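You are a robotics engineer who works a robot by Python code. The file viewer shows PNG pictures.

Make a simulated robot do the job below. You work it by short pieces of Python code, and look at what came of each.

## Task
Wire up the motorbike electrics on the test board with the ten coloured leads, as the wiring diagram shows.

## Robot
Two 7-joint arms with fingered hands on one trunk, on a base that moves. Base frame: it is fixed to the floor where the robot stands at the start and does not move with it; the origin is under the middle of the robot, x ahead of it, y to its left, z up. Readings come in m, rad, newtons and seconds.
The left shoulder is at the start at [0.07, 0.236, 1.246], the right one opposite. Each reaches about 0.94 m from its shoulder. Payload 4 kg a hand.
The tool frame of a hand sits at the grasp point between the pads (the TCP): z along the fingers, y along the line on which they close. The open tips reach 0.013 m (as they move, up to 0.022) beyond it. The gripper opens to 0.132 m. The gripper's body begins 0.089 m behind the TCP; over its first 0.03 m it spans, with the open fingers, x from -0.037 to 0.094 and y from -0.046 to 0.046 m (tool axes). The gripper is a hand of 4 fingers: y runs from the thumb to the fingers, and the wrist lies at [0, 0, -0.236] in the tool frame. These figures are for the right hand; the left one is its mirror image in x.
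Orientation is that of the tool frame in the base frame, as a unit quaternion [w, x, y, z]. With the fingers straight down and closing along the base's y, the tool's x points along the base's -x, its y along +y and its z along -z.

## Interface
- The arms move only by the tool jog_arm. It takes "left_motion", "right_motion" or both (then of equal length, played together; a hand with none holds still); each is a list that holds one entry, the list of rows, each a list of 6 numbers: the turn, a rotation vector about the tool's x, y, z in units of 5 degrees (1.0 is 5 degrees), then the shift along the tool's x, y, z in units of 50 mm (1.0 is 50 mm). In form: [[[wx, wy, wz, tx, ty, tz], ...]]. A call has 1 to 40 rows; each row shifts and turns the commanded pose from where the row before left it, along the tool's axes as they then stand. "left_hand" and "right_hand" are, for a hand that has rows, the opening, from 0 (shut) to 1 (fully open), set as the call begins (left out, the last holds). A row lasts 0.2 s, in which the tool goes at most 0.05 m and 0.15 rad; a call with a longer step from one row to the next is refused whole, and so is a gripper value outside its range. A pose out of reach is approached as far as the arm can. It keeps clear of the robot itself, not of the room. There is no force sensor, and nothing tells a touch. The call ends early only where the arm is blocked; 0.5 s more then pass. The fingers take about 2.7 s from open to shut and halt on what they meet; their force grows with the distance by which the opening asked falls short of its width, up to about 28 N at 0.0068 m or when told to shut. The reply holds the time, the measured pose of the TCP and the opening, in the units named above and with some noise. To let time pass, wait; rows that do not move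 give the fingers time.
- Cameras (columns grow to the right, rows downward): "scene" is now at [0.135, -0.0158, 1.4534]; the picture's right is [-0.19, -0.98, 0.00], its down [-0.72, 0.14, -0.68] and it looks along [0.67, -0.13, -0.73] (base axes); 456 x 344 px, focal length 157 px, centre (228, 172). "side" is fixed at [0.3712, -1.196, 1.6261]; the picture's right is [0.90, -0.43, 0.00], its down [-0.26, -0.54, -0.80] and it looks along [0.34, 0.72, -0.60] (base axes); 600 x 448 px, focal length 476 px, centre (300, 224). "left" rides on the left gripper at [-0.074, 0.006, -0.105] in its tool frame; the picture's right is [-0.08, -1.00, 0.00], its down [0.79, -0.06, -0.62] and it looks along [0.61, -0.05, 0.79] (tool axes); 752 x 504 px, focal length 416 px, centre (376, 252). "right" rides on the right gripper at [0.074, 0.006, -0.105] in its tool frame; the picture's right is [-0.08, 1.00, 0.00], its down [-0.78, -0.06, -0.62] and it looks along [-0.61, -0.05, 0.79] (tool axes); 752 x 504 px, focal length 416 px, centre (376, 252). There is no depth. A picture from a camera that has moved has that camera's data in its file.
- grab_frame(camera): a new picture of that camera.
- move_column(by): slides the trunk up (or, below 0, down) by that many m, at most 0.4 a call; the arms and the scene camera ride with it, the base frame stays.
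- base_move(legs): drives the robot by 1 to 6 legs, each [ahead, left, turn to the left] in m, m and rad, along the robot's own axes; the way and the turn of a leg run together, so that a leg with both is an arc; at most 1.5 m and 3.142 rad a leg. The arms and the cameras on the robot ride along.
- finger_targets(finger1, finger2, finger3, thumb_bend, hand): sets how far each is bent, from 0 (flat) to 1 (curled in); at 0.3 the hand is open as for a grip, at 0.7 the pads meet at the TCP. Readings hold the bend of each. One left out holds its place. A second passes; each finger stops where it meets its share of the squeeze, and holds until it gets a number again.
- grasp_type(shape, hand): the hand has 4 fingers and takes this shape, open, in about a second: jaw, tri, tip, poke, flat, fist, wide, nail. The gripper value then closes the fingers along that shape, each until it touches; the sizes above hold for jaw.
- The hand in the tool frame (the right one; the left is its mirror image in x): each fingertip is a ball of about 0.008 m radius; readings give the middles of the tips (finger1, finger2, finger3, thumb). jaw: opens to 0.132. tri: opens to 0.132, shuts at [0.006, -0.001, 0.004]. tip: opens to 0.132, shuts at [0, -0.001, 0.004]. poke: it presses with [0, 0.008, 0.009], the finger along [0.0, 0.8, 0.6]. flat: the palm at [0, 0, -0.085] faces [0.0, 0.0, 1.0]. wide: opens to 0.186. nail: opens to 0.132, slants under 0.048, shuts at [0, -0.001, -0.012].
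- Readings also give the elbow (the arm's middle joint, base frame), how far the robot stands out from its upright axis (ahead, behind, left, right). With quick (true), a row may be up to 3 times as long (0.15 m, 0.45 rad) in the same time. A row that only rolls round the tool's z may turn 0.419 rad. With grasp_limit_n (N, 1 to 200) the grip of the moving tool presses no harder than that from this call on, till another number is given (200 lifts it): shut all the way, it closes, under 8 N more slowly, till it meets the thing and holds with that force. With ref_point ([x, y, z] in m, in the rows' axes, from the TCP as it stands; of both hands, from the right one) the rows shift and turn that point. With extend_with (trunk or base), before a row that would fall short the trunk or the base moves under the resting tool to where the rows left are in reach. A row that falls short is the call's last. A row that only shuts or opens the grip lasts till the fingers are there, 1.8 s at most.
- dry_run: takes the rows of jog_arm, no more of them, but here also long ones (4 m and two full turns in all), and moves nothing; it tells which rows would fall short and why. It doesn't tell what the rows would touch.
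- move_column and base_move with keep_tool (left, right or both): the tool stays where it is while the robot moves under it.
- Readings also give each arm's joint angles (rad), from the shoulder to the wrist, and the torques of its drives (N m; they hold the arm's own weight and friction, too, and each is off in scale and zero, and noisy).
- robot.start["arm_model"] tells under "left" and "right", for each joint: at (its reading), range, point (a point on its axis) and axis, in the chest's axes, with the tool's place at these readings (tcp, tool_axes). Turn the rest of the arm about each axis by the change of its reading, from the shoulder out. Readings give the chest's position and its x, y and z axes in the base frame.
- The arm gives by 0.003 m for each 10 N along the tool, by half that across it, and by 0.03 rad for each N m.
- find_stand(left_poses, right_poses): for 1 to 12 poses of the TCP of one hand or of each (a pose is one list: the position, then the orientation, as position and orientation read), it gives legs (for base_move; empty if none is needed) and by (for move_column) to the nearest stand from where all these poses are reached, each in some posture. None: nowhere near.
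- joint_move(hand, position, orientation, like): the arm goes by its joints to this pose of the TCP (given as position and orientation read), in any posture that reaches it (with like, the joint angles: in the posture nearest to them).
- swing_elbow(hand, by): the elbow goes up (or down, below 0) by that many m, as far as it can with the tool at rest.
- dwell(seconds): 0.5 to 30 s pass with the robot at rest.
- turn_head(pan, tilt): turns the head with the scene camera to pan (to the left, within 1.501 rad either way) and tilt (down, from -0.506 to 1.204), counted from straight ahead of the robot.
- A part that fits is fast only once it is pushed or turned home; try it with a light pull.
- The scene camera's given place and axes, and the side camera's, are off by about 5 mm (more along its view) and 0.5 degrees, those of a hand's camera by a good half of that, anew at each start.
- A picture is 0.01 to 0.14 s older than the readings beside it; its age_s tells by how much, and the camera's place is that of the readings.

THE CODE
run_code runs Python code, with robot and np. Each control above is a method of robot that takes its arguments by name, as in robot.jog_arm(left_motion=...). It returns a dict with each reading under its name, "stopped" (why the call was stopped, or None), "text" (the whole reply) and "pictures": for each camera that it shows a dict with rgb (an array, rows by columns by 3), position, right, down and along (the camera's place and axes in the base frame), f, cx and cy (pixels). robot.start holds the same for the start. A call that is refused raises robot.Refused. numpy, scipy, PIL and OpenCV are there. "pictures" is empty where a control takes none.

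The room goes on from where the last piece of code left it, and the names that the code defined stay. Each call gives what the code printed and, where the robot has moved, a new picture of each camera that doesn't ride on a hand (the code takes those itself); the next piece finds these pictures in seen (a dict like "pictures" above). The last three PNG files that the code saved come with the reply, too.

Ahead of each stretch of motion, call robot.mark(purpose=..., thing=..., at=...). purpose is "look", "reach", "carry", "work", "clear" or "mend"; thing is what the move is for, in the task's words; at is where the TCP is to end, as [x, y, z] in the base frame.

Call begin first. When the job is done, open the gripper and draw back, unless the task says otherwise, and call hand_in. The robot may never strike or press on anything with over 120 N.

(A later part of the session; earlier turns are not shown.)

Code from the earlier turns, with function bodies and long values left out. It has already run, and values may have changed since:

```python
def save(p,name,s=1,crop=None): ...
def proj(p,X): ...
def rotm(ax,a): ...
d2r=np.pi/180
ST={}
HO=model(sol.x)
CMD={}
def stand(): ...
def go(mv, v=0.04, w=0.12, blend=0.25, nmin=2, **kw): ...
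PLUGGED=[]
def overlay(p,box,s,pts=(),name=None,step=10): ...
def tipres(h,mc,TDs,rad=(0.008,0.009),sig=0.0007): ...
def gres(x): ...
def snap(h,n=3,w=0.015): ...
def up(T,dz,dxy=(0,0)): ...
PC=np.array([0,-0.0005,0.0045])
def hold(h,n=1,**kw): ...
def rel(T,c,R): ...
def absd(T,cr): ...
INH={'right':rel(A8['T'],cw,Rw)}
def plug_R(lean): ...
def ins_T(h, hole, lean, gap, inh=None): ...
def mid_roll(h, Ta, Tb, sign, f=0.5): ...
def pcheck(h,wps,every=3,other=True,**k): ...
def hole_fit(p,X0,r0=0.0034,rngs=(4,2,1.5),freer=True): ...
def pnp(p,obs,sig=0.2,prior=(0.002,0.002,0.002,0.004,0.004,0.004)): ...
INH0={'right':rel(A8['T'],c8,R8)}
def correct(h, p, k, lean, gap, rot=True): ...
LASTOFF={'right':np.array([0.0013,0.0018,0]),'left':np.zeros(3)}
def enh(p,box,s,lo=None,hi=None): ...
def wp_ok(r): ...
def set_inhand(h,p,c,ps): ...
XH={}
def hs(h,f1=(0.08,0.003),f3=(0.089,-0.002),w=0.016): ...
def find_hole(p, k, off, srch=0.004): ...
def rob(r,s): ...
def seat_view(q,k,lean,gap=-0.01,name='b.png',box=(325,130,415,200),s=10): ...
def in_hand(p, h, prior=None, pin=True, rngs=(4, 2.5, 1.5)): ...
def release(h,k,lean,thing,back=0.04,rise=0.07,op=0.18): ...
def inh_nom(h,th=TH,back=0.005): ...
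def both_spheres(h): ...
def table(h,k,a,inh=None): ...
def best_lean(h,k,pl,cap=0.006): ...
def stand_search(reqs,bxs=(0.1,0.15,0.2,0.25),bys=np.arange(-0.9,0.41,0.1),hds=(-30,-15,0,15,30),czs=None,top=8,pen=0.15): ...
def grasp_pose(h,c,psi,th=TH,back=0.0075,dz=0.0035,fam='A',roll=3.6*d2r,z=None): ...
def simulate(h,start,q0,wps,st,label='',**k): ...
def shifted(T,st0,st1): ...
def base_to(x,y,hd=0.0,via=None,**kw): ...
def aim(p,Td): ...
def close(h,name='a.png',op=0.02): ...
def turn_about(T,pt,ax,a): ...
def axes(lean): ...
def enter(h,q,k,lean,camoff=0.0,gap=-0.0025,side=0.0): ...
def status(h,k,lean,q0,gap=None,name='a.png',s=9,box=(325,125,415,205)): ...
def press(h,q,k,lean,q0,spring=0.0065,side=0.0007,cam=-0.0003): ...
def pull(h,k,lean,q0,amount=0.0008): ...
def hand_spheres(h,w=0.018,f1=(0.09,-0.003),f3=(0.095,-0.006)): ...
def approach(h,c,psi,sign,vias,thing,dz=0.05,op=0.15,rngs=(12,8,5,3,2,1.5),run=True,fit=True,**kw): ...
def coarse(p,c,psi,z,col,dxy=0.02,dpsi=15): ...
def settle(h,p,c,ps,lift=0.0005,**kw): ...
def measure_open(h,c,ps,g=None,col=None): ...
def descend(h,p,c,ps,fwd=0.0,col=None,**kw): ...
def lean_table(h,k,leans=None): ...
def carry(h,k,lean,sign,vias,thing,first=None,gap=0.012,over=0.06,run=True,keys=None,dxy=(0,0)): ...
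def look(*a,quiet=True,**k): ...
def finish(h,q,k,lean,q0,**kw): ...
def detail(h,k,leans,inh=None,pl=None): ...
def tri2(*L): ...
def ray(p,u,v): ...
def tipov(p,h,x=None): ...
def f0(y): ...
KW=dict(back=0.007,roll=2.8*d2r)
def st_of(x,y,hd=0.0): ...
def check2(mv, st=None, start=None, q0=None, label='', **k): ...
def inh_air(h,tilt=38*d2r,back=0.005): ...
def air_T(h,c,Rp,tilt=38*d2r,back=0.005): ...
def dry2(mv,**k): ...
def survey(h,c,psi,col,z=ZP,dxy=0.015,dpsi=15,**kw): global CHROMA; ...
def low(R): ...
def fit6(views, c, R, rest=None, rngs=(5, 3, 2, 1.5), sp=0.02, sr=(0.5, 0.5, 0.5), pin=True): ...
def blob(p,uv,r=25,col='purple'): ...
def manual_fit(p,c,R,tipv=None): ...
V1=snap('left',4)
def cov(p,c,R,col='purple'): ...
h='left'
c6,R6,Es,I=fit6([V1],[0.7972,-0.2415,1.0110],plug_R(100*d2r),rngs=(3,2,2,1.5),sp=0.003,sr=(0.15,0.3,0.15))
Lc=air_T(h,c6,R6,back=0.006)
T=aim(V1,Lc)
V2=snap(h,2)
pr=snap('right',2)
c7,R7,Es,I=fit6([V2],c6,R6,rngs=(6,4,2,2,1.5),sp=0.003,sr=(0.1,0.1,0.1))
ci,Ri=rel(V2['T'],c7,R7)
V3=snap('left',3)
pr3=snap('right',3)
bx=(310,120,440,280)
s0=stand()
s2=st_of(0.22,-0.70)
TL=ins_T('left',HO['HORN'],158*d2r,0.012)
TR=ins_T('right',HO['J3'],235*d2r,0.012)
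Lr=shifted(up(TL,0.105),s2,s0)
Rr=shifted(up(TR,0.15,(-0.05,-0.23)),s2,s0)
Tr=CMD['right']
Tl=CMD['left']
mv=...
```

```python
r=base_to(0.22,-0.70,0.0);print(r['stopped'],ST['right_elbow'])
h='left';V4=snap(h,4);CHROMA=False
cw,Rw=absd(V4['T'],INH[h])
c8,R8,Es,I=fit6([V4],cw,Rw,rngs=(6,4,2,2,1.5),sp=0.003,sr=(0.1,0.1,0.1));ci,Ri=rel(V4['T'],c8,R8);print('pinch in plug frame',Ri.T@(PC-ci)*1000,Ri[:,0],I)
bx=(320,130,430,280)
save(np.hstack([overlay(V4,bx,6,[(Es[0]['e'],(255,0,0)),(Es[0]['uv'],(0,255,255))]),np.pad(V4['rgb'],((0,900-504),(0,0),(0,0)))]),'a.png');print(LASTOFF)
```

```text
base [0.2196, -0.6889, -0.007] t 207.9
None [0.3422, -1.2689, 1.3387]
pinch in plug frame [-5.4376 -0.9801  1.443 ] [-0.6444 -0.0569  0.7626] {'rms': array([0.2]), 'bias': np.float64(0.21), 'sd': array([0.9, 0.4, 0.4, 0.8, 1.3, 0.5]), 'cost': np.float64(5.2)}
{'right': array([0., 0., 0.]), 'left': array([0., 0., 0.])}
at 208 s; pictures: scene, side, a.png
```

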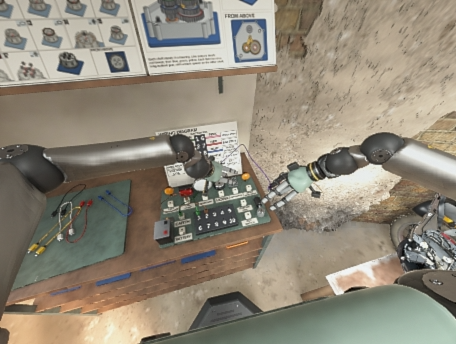

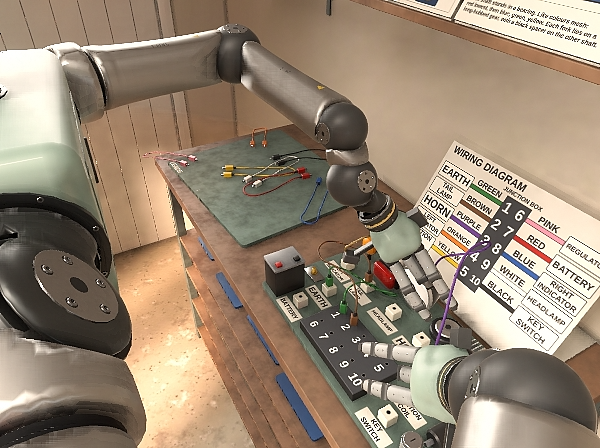

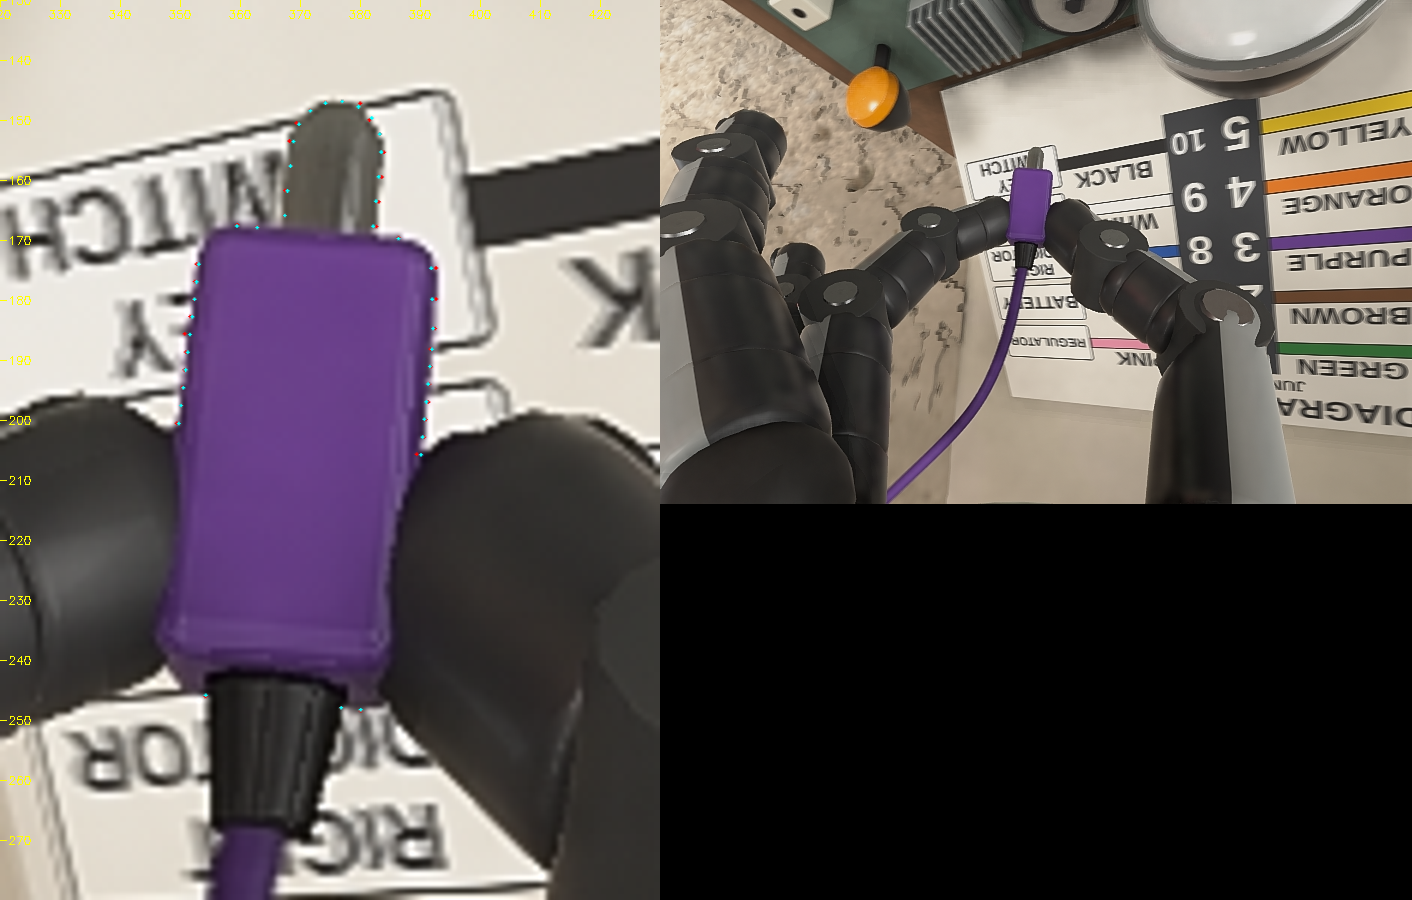

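```python
INH0[h]=(ci+Ri[:,2]*0.0004,Ri);INH[h]=INH0[h];XH[h]=np.zeros(6)
K='HORN';lean=157*d2r
detail(h,K,[150,155,160,165],INH[h])
T=ins_T(h,HO[K],lean,0.012);mv={h:[up(T,0.05),T]};check2(mv)
if dry2({h:mv[h]+[up(T,-0.028)]}):
    go(mv,v=0.03,w=0.14);B1=look(h,K,quiet=False,srch=0.007)
```

```text
l HORN 150 (np.float64(0.0097), 'horn') {} later: {}
l HORN 155 (np.float64(0.0108), 'horn') {} later: {}
l HORN 160 (np.float64(0.0119), 'horn') {} later: {}
l HORN 165 (np.float64(0.0112), 'sCOIL') {} later: {}
 left 4 rows err 0.0000 margin 0.56 room 0.023 head @2 end 0.023 head q [ 1.34  0.34 -1.82  1.63 -0.6  -0.62  0.51]
   arm-arm 0.134 @0 end 0.163
6 rows: every row is in reach
left 6 rows; err mm [ 2.2 -0.5  2.4] deg [ 0.2  -0.02 -0.12] q [1.368, 0.337, -1.843, 1.641, -0.602, -0.616, 0.529]
  holes
['HORN', 'REG', 'RIND']
  pnp [ 1.  -0.7  0.5  1.4 -4.5  2.4] max res 0.21 hand moved by [ 0.4  0.2 -1. ]
  plug [-0.1  0.   0.   0.6  0.  -0.6] 0.27 tip-hole [ 2.6  0.1 13.4] toward cam -2.4 side -1.1 tilt [0.3 0.8]
at 211 s; pictures: scene, side, a.png
```

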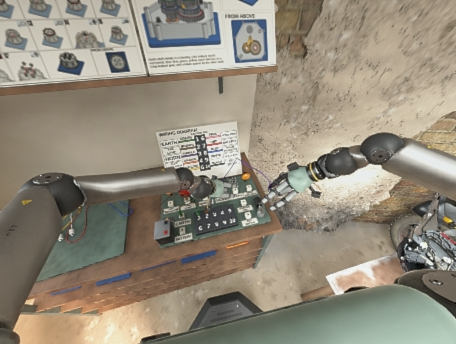

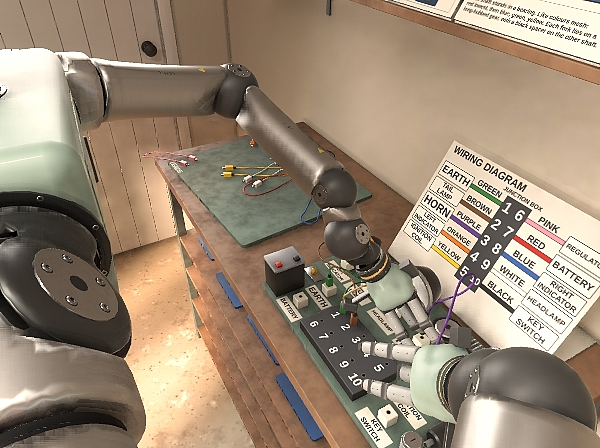

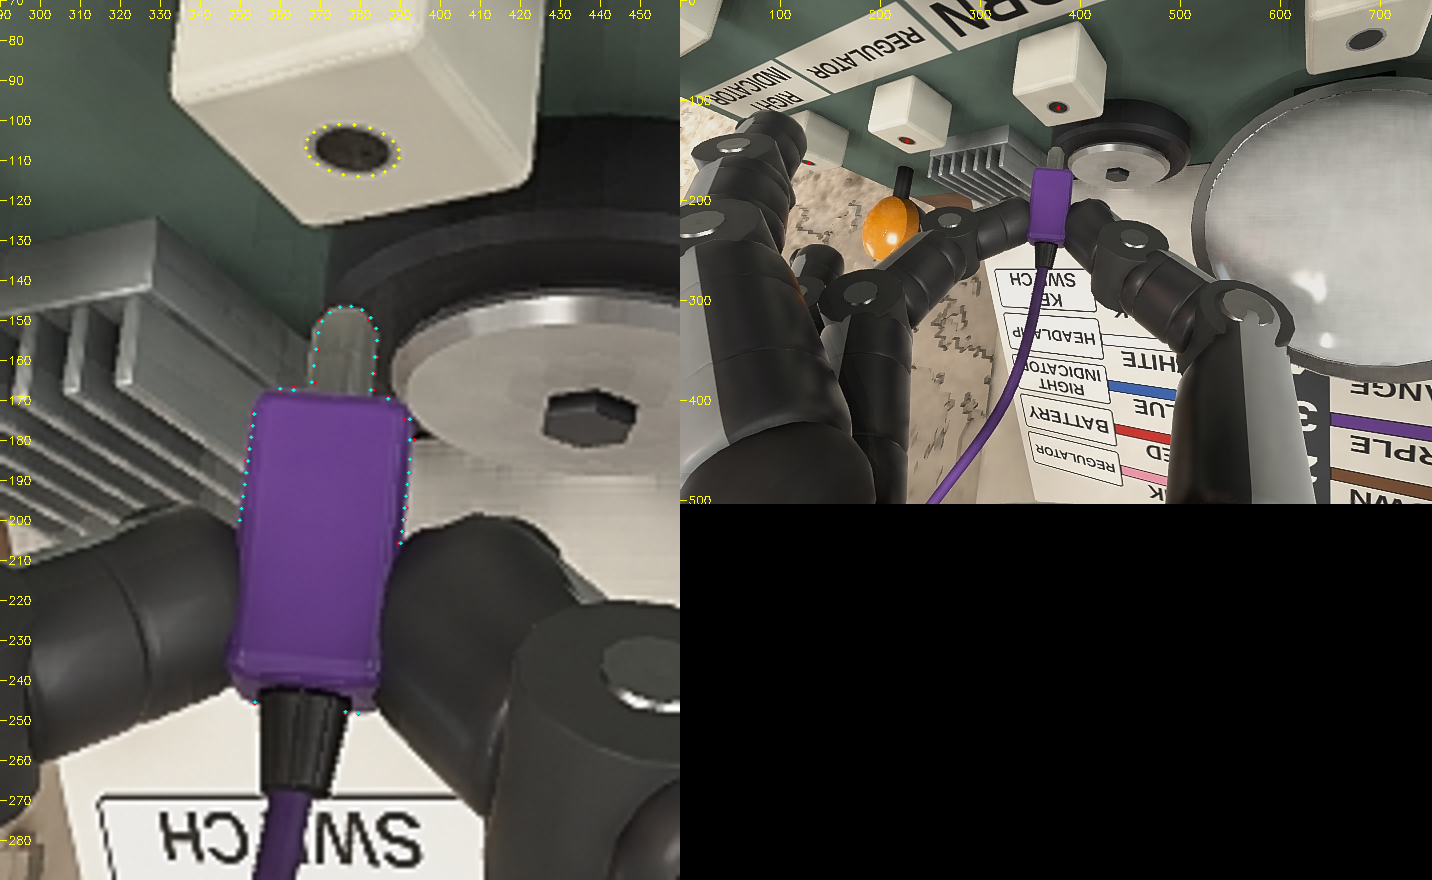

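```python
p0=B1['orig'];print(proj(B1,HO['HEAD']));H=find_hole(p0,'HEAD',LASTOFF[h],0.007);print({k:H[k] for k in('uv','rms','n','score','r')})
B1=look(h,K,manual={'HEAD':H['uv']} if np.linalg.norm(H['uv']-[686,38])<3 else {'HEAD':np.array([686,38.5])},p=p0,name=None)
robot.mark(purpose='work',thing='purple lead, plug into the horn socket',at=[float(x) for x in ins_T(h,HO[K],lean,-0.01)[0]])
B2=enter(h,B1,K,lean,camoff=0.0)
```

```text
[687.8039  39.1767]
{'uv': array([689.0215,  38.7748]), 'rms': np.float64(0.4294968935944155), 'n': 19, 'score': np.float32(108.793175), 'r': np.float64(0.0033694426737771103)}
  holes
['HEAD', 'HORN', 'REG', 'RIND']
  pnp [ 0.8 -0.3 -0.   1.9 -3.2  4.4] max res 0.37 hand moved by [ 0.   0.4 -0.6]
  plug [-0.1  0.   0.   0.6  0.  -0.6] 0.3 tip-hole [ 2.2  0.3 13.8] toward cam -1.9 side -1.2 tilt [0.3 0.9]
left 4 rows; err mm [2.  0.2 2. ] deg [ 0.19  0.05 -0.09] q [1.335, 0.335, -1.855, 1.621, -0.552, -0.628, 0.511]
  holes ['REG', 'RIND']   pnp [ 0.3  0.5 -0.   1.3 -1.   3.8] max res 0.06 hand moved by [0.1 0.2 0.3]
  plug [-0.3 -0.1 -0.   1.1 -0.  -0.2] z -1.9 cam 0.4 side -0.5 tilt side 0.4 spring z 0.4 tau [17.48, 0.59, 6.58, 1.92, 0.81, 0.05, -0.15]
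at 212 s; pictures: scene, side, a.png
```

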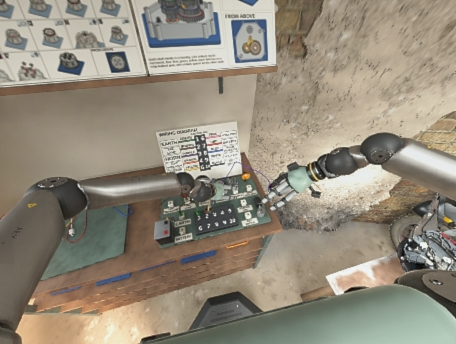

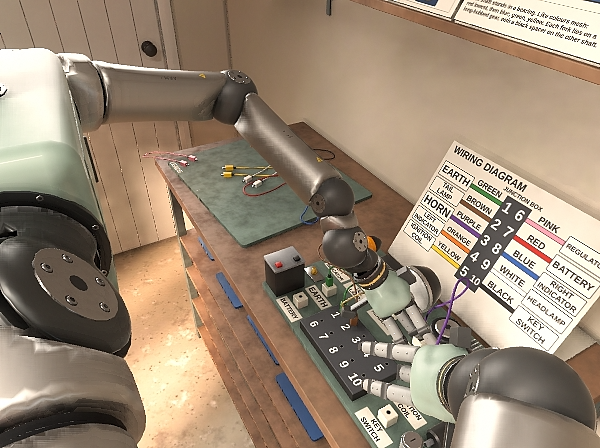

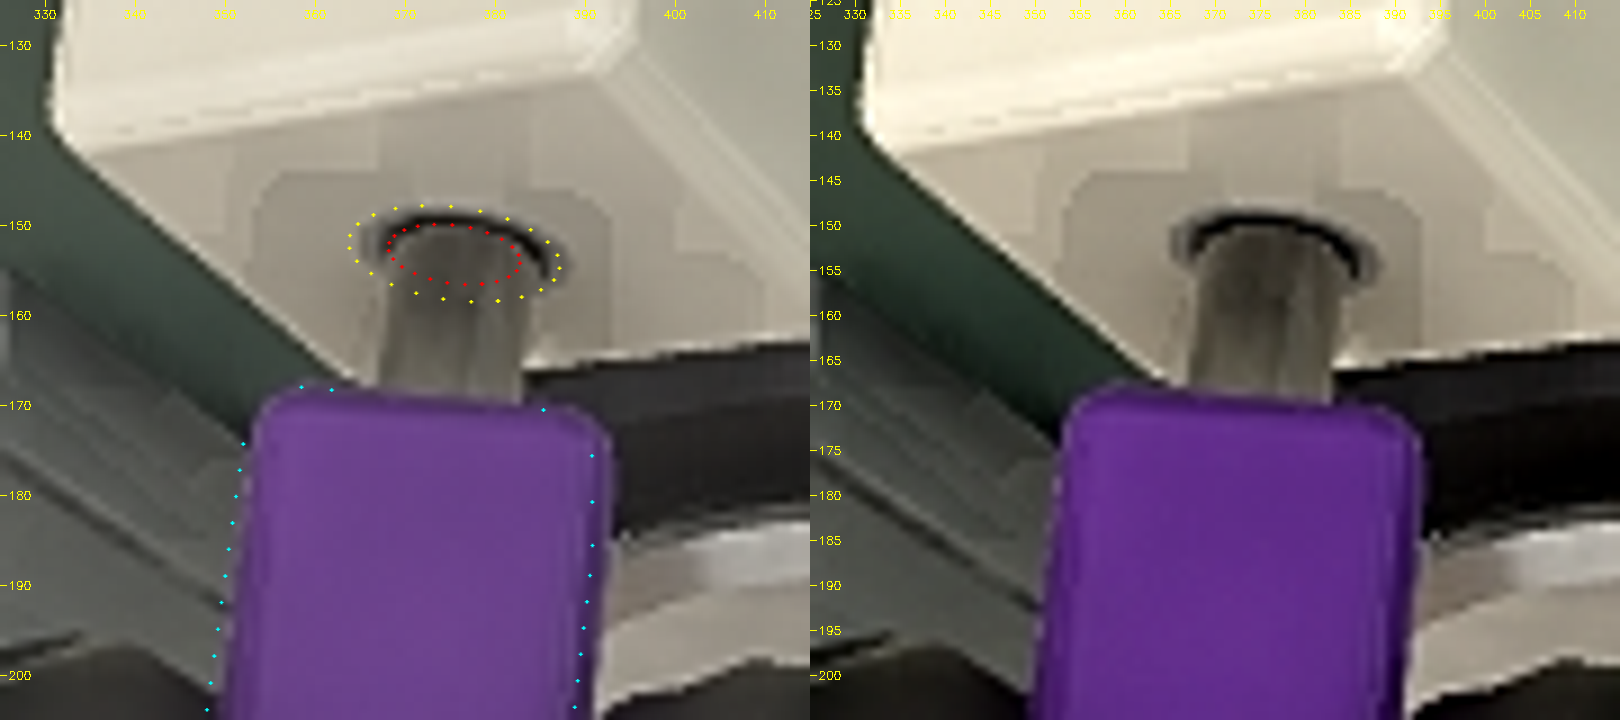

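```python
B3=finish(h,B2,K,lean,B1,side=0.0003,spring=0.007,cam=0.0)
```

```text
left 7 rows; err mm [ 4.  -2.   6.9] deg [-0.06 -0.36  0.  ] q [1.323, 0.325, -1.881, 1.597, -0.506, -0.625, 0.49]
  holes ['HEAD', 'REG', 'RIND']   pnp [ 0.9  1.2 -0.8  0.8 -4.1  2.9] max res 0.11 hand moved by [-0.3  0.7  1.1]
  plug [-1.2 -0.1 -0.  -0.4 -0.  -0.6] z -10.7 cam -1.8 side 0.0 tilt side 0.1 spring z 6.5 tau [10.69, 0.7, 1.59, 1.24, -0.99, 1.06, -0.03]
left 2 rows; err mm [ 3.2 -0.4  2.2] deg [ 0.2  -0.06 -0.18] q [1.326, 0.328, -1.876, 1.607, -0.524, -0.627, 0.499]
  holes ['HEAD', 'REG', 'RIND']   pnp [-1.  -0.3 -1.   1.5  5.9  2.4] max res 0.09 hand moved by [-1.1  0.2 -0.2]
  plug [-0.6 -0.  -0.  -0.5 -0.  -0.9] z -10.1 cam 0.3 side -0.3 tilt side -0.4 spring z 0.0 tau [16.78, 1.68, 6.0, 2.26, 0.04, 0.31, -0.09]
at 214 s; pictures: scene, side, a.png
```

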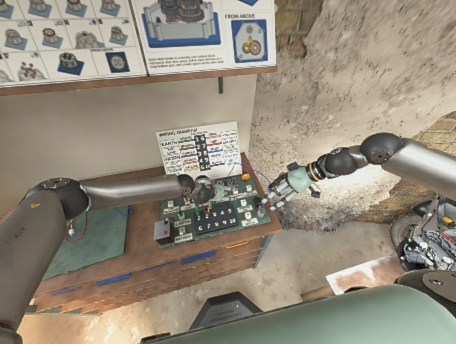

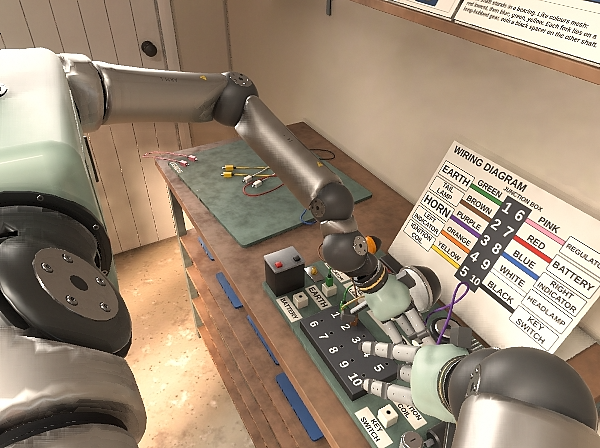

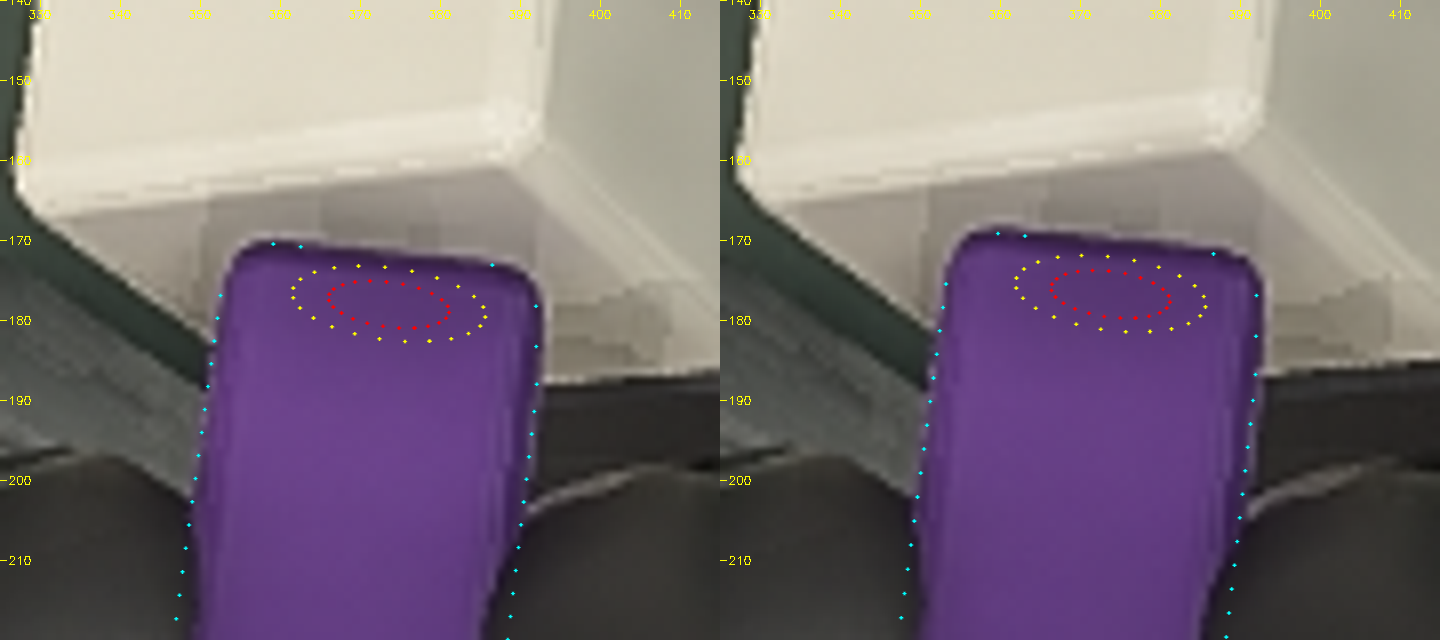

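```python
go({h:[up(CMD[h],0.002)]},v=0.004);B4=status(h,K,lean,B1,-0.010,box=(325,140,415,220))
pr=snap('right',4);CHROMA=True
ci,Ri=INH['right'];ims=[]
for pit in(10,20):
    Rd=rotm([0,1,0],pit*d2r);cw,Rw=absd(pr['T'],(PC+Rd@(ci-PC),Rd@Ri))
    c8,R8,Es,I=fit6([pr],cw,Rw,rngs=(4,2,2,1.5),sp=0.0008,sr=(0.05,0.2,0.05));c9,R9=rel(pr['T'],c8,R8);print('pinch in plug frame',R9.T@(PC-c9)*1000,R9[:,0],np.arctan2(R9[0,0],R9[2,0])/d2r,I)
    ims.append(overlay(pr,(325,120,415,270),6,[(Es[0]['e'],(255,0,0)),(Es[0]['uv'],(0,255,255))]))
save(np.hstack(ims),'b.png');save(pr['rgb'],'c.png')
```

```text
left 2 rows; err mm [ 3.1 -0.3  0.5] deg [ 0.44 -0.01 -0.12] q [1.328, 0.328, -1.874, 1.607, -0.529, -0.625, 0.501]
  holes ['HEAD', 'REG', 'RIND']   pnp [ 0.9 -0.8 -0.7  0.7 -5.6  0.5] max res 0.29 hand moved by [-0.8  0.4 -0.7]
  plug [-0.4 -0.1 -0.  -0.6 -0.  -0.5] z -10.3 cam 0.1 side -0.6 tilt side 0.1 spring z -2.0 tau [18.45, 1.17, 7.97, 2.69, 0.58, 0.01, -0.02]
pinch in plug frame [-6.581   0.3913  4.2195] [ 0.7752 -0.0567  0.6292] 50.93549708933331 {'rms': array([0.31]), 'bias': np.float64(0.09), 'sd': array([0.4, 0.6, 0.3, 1.6, 1.5, 0.5]), 'cost': np.float64(6.1)}
pinch in plug frame [-6.2363  0.2909  4.6994] [ 0.8922 -0.0344  0.4503] 63.21814121347938 {'rms': array([0.46]), 'bias': np.float64(-0.08), 'sd': array([0.4, 0.6, 0.4, 1.8, 2.1, 0.5]), 'cost': np.float64(12.5)}
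at 215 s; pictures: scene, side, a.png, b.png, c.png
```

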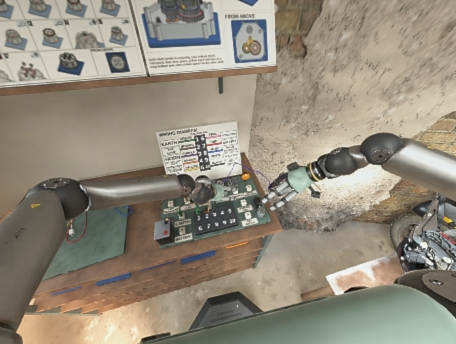

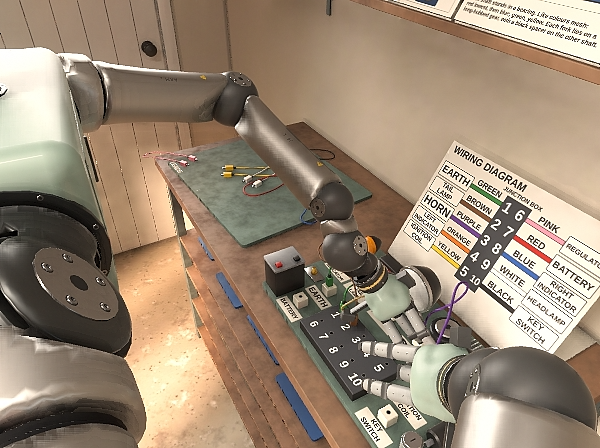

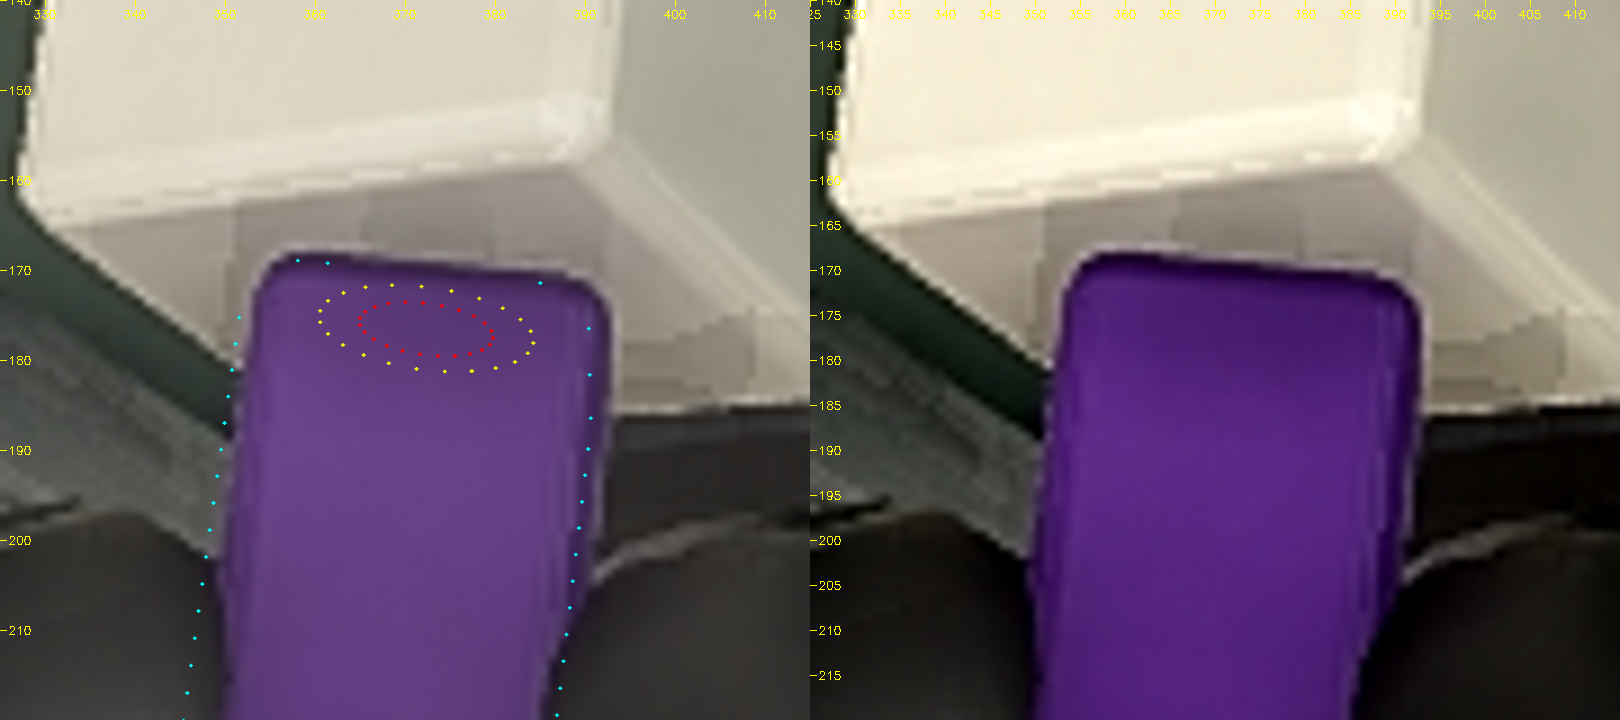

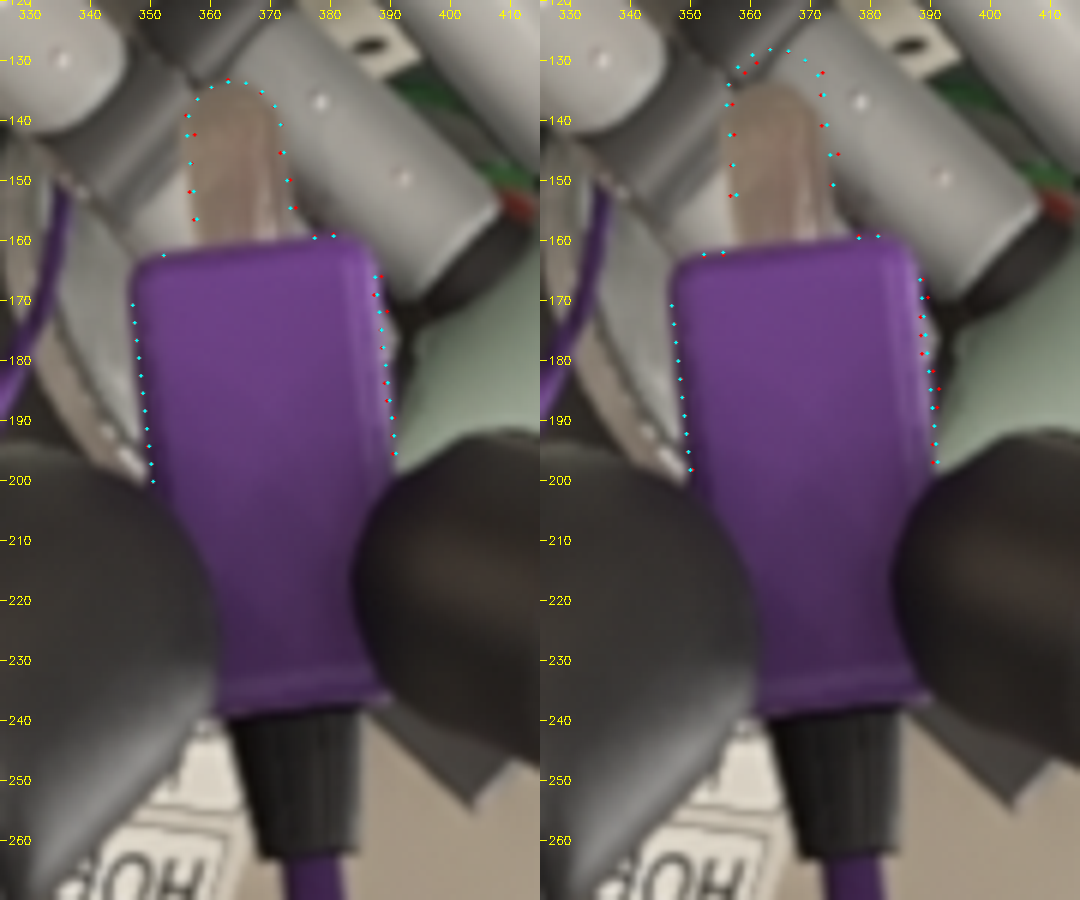

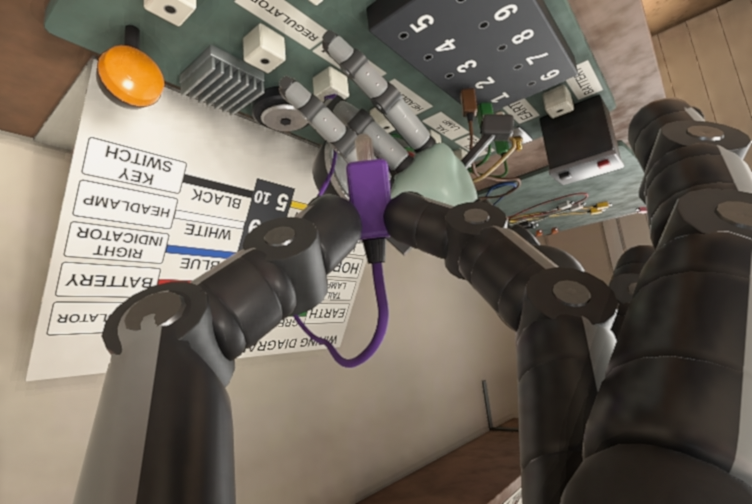

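```python
Rd=rotm([0,1,0],10*d2r);cw,Rw=absd(pr['T'],(PC+Rd@(ci-PC),Rd@Ri))
c8,R8,Es,I=fit6([pr],cw,Rw,rngs=(4,2,2,1.5),sp=0.0008,sr=(0.05,0.2,0.05));INH0['right']=rel(pr['T'],c8,R8);INH['right']=INH0['right'];XH['right']=np.zeros(6)
def pivot(inh,a,h='right'):
    Rd=rotm([0,1,0],a*(1 if h=='right' else -1));return PC+Rd@(inh[0]-PC),Rd@inh[1]
for a in(0,-5,-10):
    print(a);detail('right','J3',[215,230,245,255,265,275,290],pivot(INH['right'],a*d2r),PLUGGED+['HORN'])
print(pr['tips'])
```

```text
0
r J3 215 (np.float64(-0.0032), 'jbox') {} later: {'J4': -9, 'J5': 1, 'J7': 0, 'J9': -2}
r J3 230 (np.float64(-0.0032), 'jbox') {} later: {'J4': -5, 'J8': -4}
r J3 245 (np.float64(-0.0032), 'jbox') {} later: {'KEY': -5, 'J4': 1, 'J8': -2}
r J3 255 (np.float64(-0.0032), 'jbox') {} later: {'KEY': -7, 'J8': 1}
r J3 265 (np.float64(-0.0032), 'jbox') {} later: {'COIL': 1, 'J4': -2, 'J9': -2, 'J10': 0}
r J3 275 (np.float64(-0.0032), 'jbox') {} later: {'COIL': -13, 'J4': -2, 'J5': -3, 'J9': -4, 'J10': -3}
r J3 290 (np.float64(-0.0032), 'jbox') {} later: {'COIL': -2, 'J9': 0, 'J10': -8}
-5
r J3 215 (np.float64(-0.0018), 'jbox') {} later: {'J4': -9, 'J7': 0, 'J9': 0}
r J3 230 (np.float64(-0.0018), 'jbox') {} later: {'J4': -4, 'J8': -1}
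r J3 245 (np.float64(-0.0018), 'jbox') {} later: {'KEY': 0, 'J8': -2}
r J3 255 (np.float64(-0.0018), 'jbox') {} later: {'KEY': -1}
r J3 265 (np.float64(-0.0018), 'jbox') {} later: {'J4': -2, 'J9': 0}
r J3 275 (np.float64(-0.0018), 'jbox') {} later: {'COIL': -7, 'J4': -2, 'J9': -4, 'J10': 0}
r J3 290 (np.float64(-0.0018), 'jbox') {} later: {'J9': 0, 'J10': -7}
-10
r J3 215 (np.float64(-0.0003), 'jbox') {} later: {'J4': -9, 'J7': 0}
r J3 230 (np.float64(-0.0003), 'jbox') {} later: {'J4': -2, 'J8': 0}
r J3 245 (np.float64(-0.0003), 'jbox') {} later: {'J8': -1}
r J3 255 (np.float64(-0.0003), 'jbox') {} later: {}
r J3 265 (np.float64(-0.0003), 'jbox') {} later: {'J4': -1, 'J9': 0}
r J3 275 (np.float64(-0.0003), 'jbox') {} later: {'J4': -1, 'J9': -4}
r J3 290 (np.float64(-0.0003), 'jbox') {} later: {'J9': 0, 'J10': -3}
[[ 0.0231  0.0789  0.0031]
 [-0.0004  0.0107  0.0041]
 [-0.0228  0.0869  0.0004]
 [-0.0008 -0.0116  0.0016]]
at 215 s; pictures: none, as the robot has not moved
```

```python
release('left','HORN',lean,'purple lead, plug in the horn socket',back=0.02,rise=0.09)
h='right';K='J3';lean=236*d2r
T=ins_T(h,HO[K],lean,0.012);Tl=CMD['left'];Tr=CMD['right']
gl=grasp_pose('left',[0.912,-0.058],-3*d2r,**KW)
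Lw=(np.array([0.76,-0.42,1.14]),mid_roll('left',Tl,gl,+1,0.6))
mv={'left':[(np.array([0.79,-0.62,1.11]),mid_roll('left',Tl,gl,+1,0.2)),Lw],'right':[(np.array([0.705,-0.85,1.07]),mid_roll(h,Tr,T,0,0.5)),(T[0]+[-0.008,-0.02,0.06],T[1]),T]}
check2(mv)
if dry2(mv):
    robot.mark(purpose='carry',thing='purple lead, plug to hole 3',at=[float(x) for x in T[0]])
    go(mv,w=0.14,v=0.035);B1=look(h,K,srch=0.006)
```

```text
left 6 rows; err mm [ 1.1 -1.7  1.2] deg [ 0.32  0.13 -0.07] q [1.459, 0.396, -1.745, 1.82, -0.813, -0.637, 0.714]
 left 15 rows err 0.0000 margin 0.14 room 0.067 head @1 end 0.118 battery q [ 1.8   1.35 -1.84  2.37 -0.89 -0.53 -1.27]
 right 15 rows err 0.0000 margin 0.27 room 0.027 rJ2 @13 end 0.022 rJ2 q [ 0.61  0.81 -1.07  1.93 -0.6  -0.31 -0.53]
   arm-arm 0.113 @2 end 0.262
15 rows: every row is in reach
left 15 rows; err mm [ 2.1 -1.6  1.5] deg [-0.26  0.25  0.07] q [1.88, 1.33, -1.929, 2.372, -0.878, -0.534, -1.25]
right 15 rows; err mm [-0.8 -0.5  0.7] deg [-0.01 -0.09  0.13] q [0.51, 0.778, -0.927, 1.939, -0.668, -0.333, -0.585]
  holes
['HEAD', 'BATT', 'J3', 'J4', 'J6', 'J7', 'J8']
  pnp [-1.   0.   0.2  1.7  1.6  0.5] max res 0.2 hand moved by [ 0.7 -0.2 -0.3]
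  plug [-0.2  0.3 -0.   1.5  0.  -0.8] 0.27 tip-hole [ 0.1 -0.8 12.7] toward cam 0.6 side 0.5 tilt [-0.6  0.4]
at 222 s; pictures: scene, side, a.png
```

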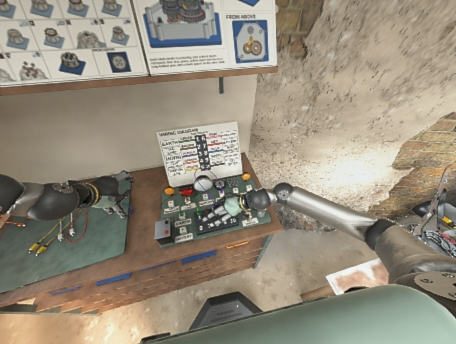

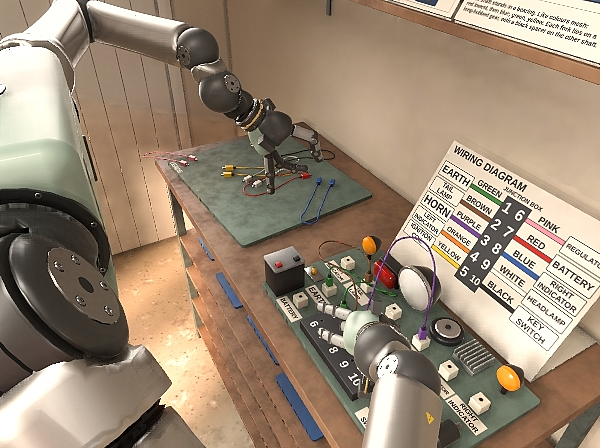

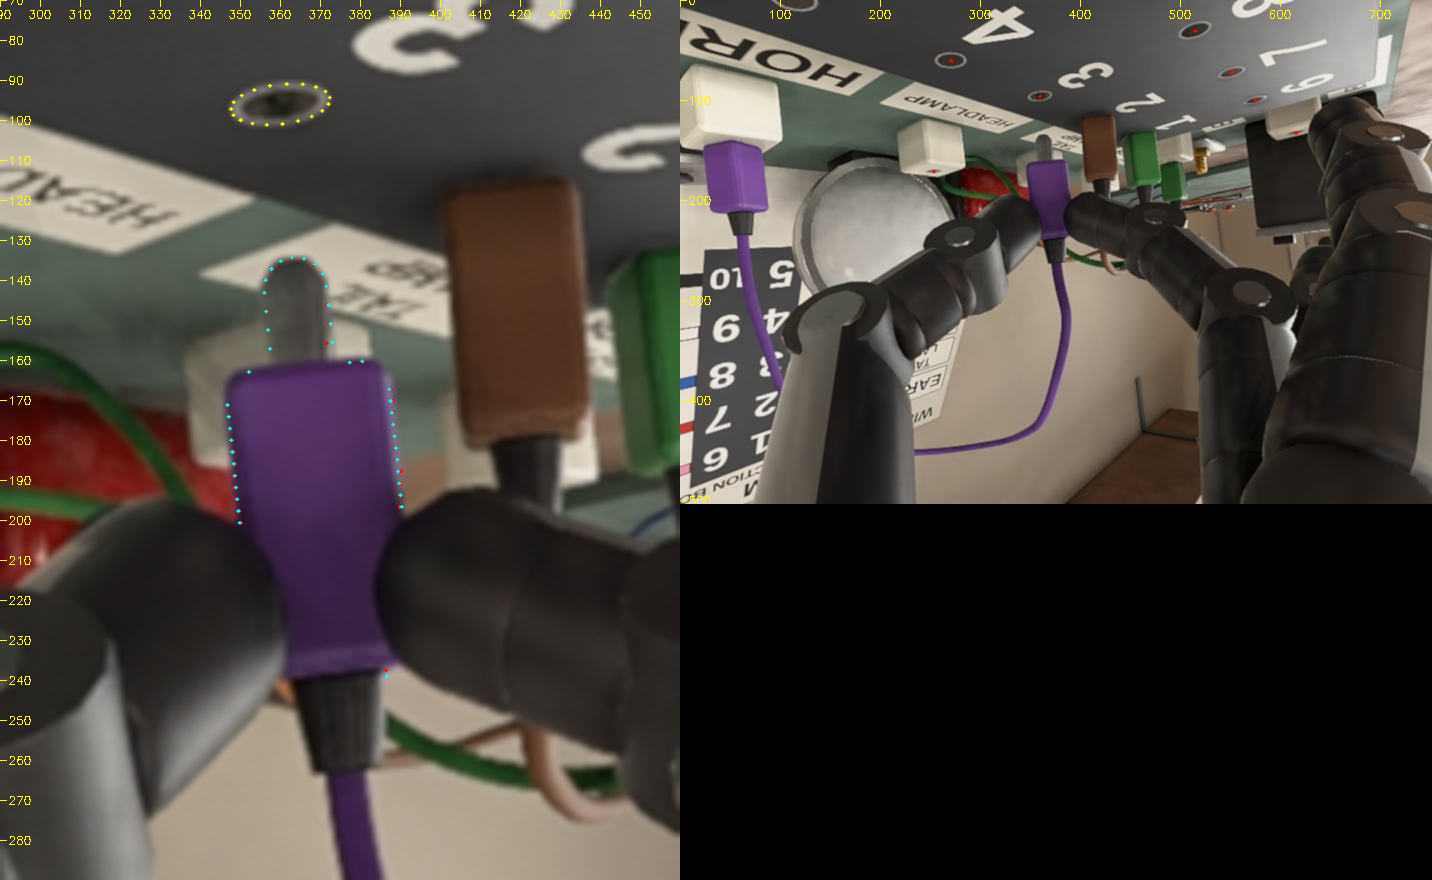

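```python
robot.mark(purpose='work',thing='purple lead, plug into hole 3',at=[float(x) for x in ins_T(h,HO[K],lean,-0.01)[0]])
B2=enter(h,B1,K,lean,camoff=0.0003)
```

```text
right 4 rows; err mm [-0.1  0.3  1.7] deg [ 0.27  0.08 -0.06] q [0.499, 0.768, -0.941, 1.899, -0.648, -0.305, -0.641]
  holes ['HEAD', 'J5', 'J8', 'J9']   pnp [-0.9 -0.3 -0.8  0.4  1.2  1.1] max res 0.08 hand moved by [ 0.1 -1.1 -0.4]
  plug [-0.2 -0.  -0.  -0.6 -0.   0.5] z -1.7 cam 0.5 side 0.2 tilt side 0.9 spring z 0.8 tau [12.63, 4.55, 6.3, 4.25, 0.71, 0.27, -0.02]
at 223 s; pictures: scene, side, a.png
```

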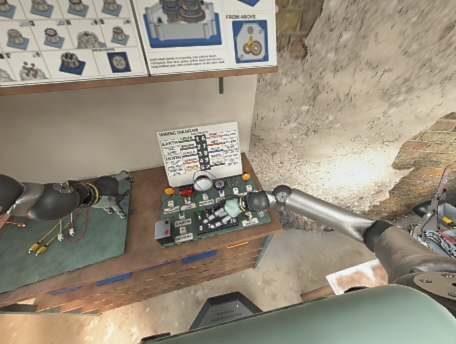

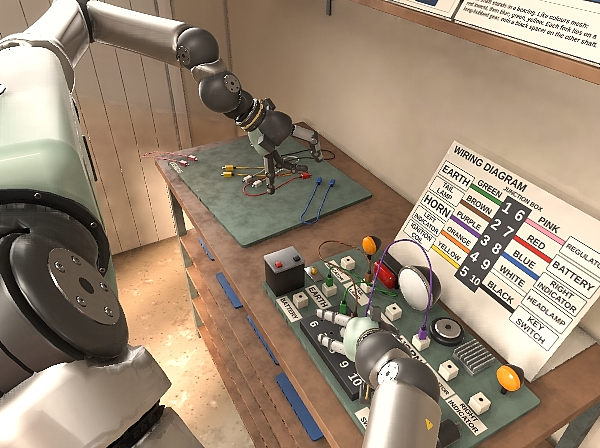

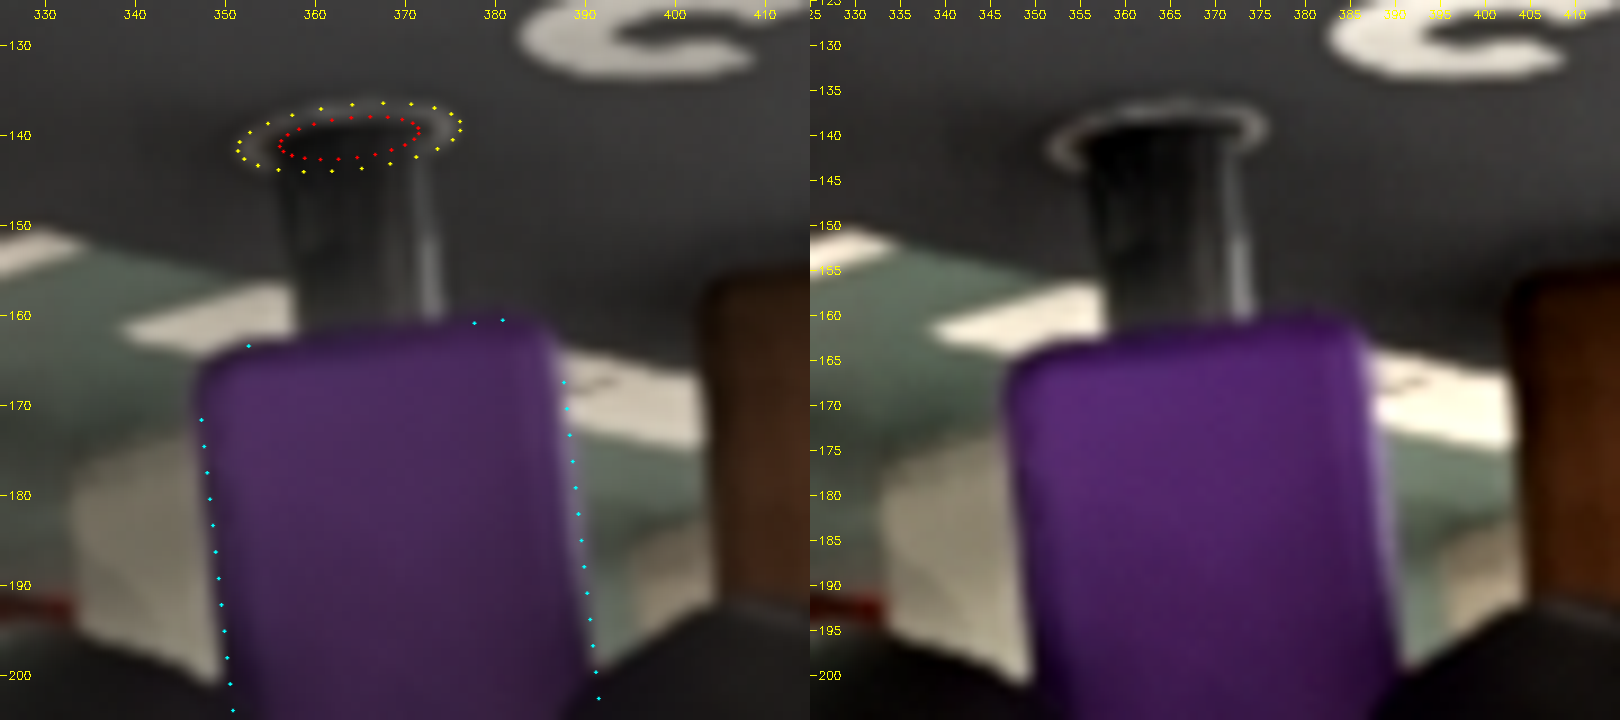

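```python
def finish(h,q,k,lean,q0,**kw):
    a=press(h,q,k,lean,q0,**kw);bx=(325,140,415,220);A=seat_view(a,k,lean,-0.010,None,bx,8)
    s0=(a['T'][0]-a['cmd'][0]-(q0['T'][0]-q0['cmd'][0]))[2]
    if a['dv'][2]>-9.2 or s0<0.004:
        print('NOT SURE IT IS HOME');return a
    go({h:[up(CMD[h],s0+0.0024)]},v=0.004);b=status(h,k,lean,q0,-0.010,box=bx,name='a.png')
    save(np.hstack([A,seat_view(b,k,lean,-0.010,None,bx,8)]),'a.png');return b
B3=finish(h,B2,K,lean,B1,side=0.0003,spring=0.0078,cam=-0.0002)
```

```text
right 8 rows; err mm [ 0.5 -1.4  8. ] deg [ 1.19  0.74 -0.02] q [0.494, 0.757, -0.944, 1.861, -0.639, -0.271, -0.654]
  holes ['J5', 'J8', 'J9']   pnp [-0.7  1.   0.7  1.1  3.7  1.9] max res 0.06 hand moved by [0.6 0.4 0.8]
  plug [-0.5 -0.2 -0.   0.3 -0.  -0.8] z -9.9 cam -0.3 side -0.1 tilt side -1.5 spring z 8.7 tau [7.28, 6.75, 1.0, -0.16, -1.37, -1.76, -0.48]
right 4 rows; err mm [ 0.2 -0.6 -1.3] deg [0.14 0.42 0.1 ] q [0.496, 0.761, -0.946, 1.88, -0.644, -0.295, -0.653]
  holes ['HEAD', 'J6', 'J9']    drop J8 1.4476331224127357   pnp [ -0.2   1.9  -0.6   9.3   1.5 -11. ] max res 0.06 hand moved by [-0.2 -0.6  0.8]
  plug [ 0.5  0.1 -0.   0.1 -0.  -1.4] z -9.5 cam 1.0 side 0.0 tilt side -0.5 spring z -0.8 tau [14.38, 4.98, 7.8, 5.88, 1.13, 0.5, -0.28]
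at 226 s; pictures: scene, side, a.png
```

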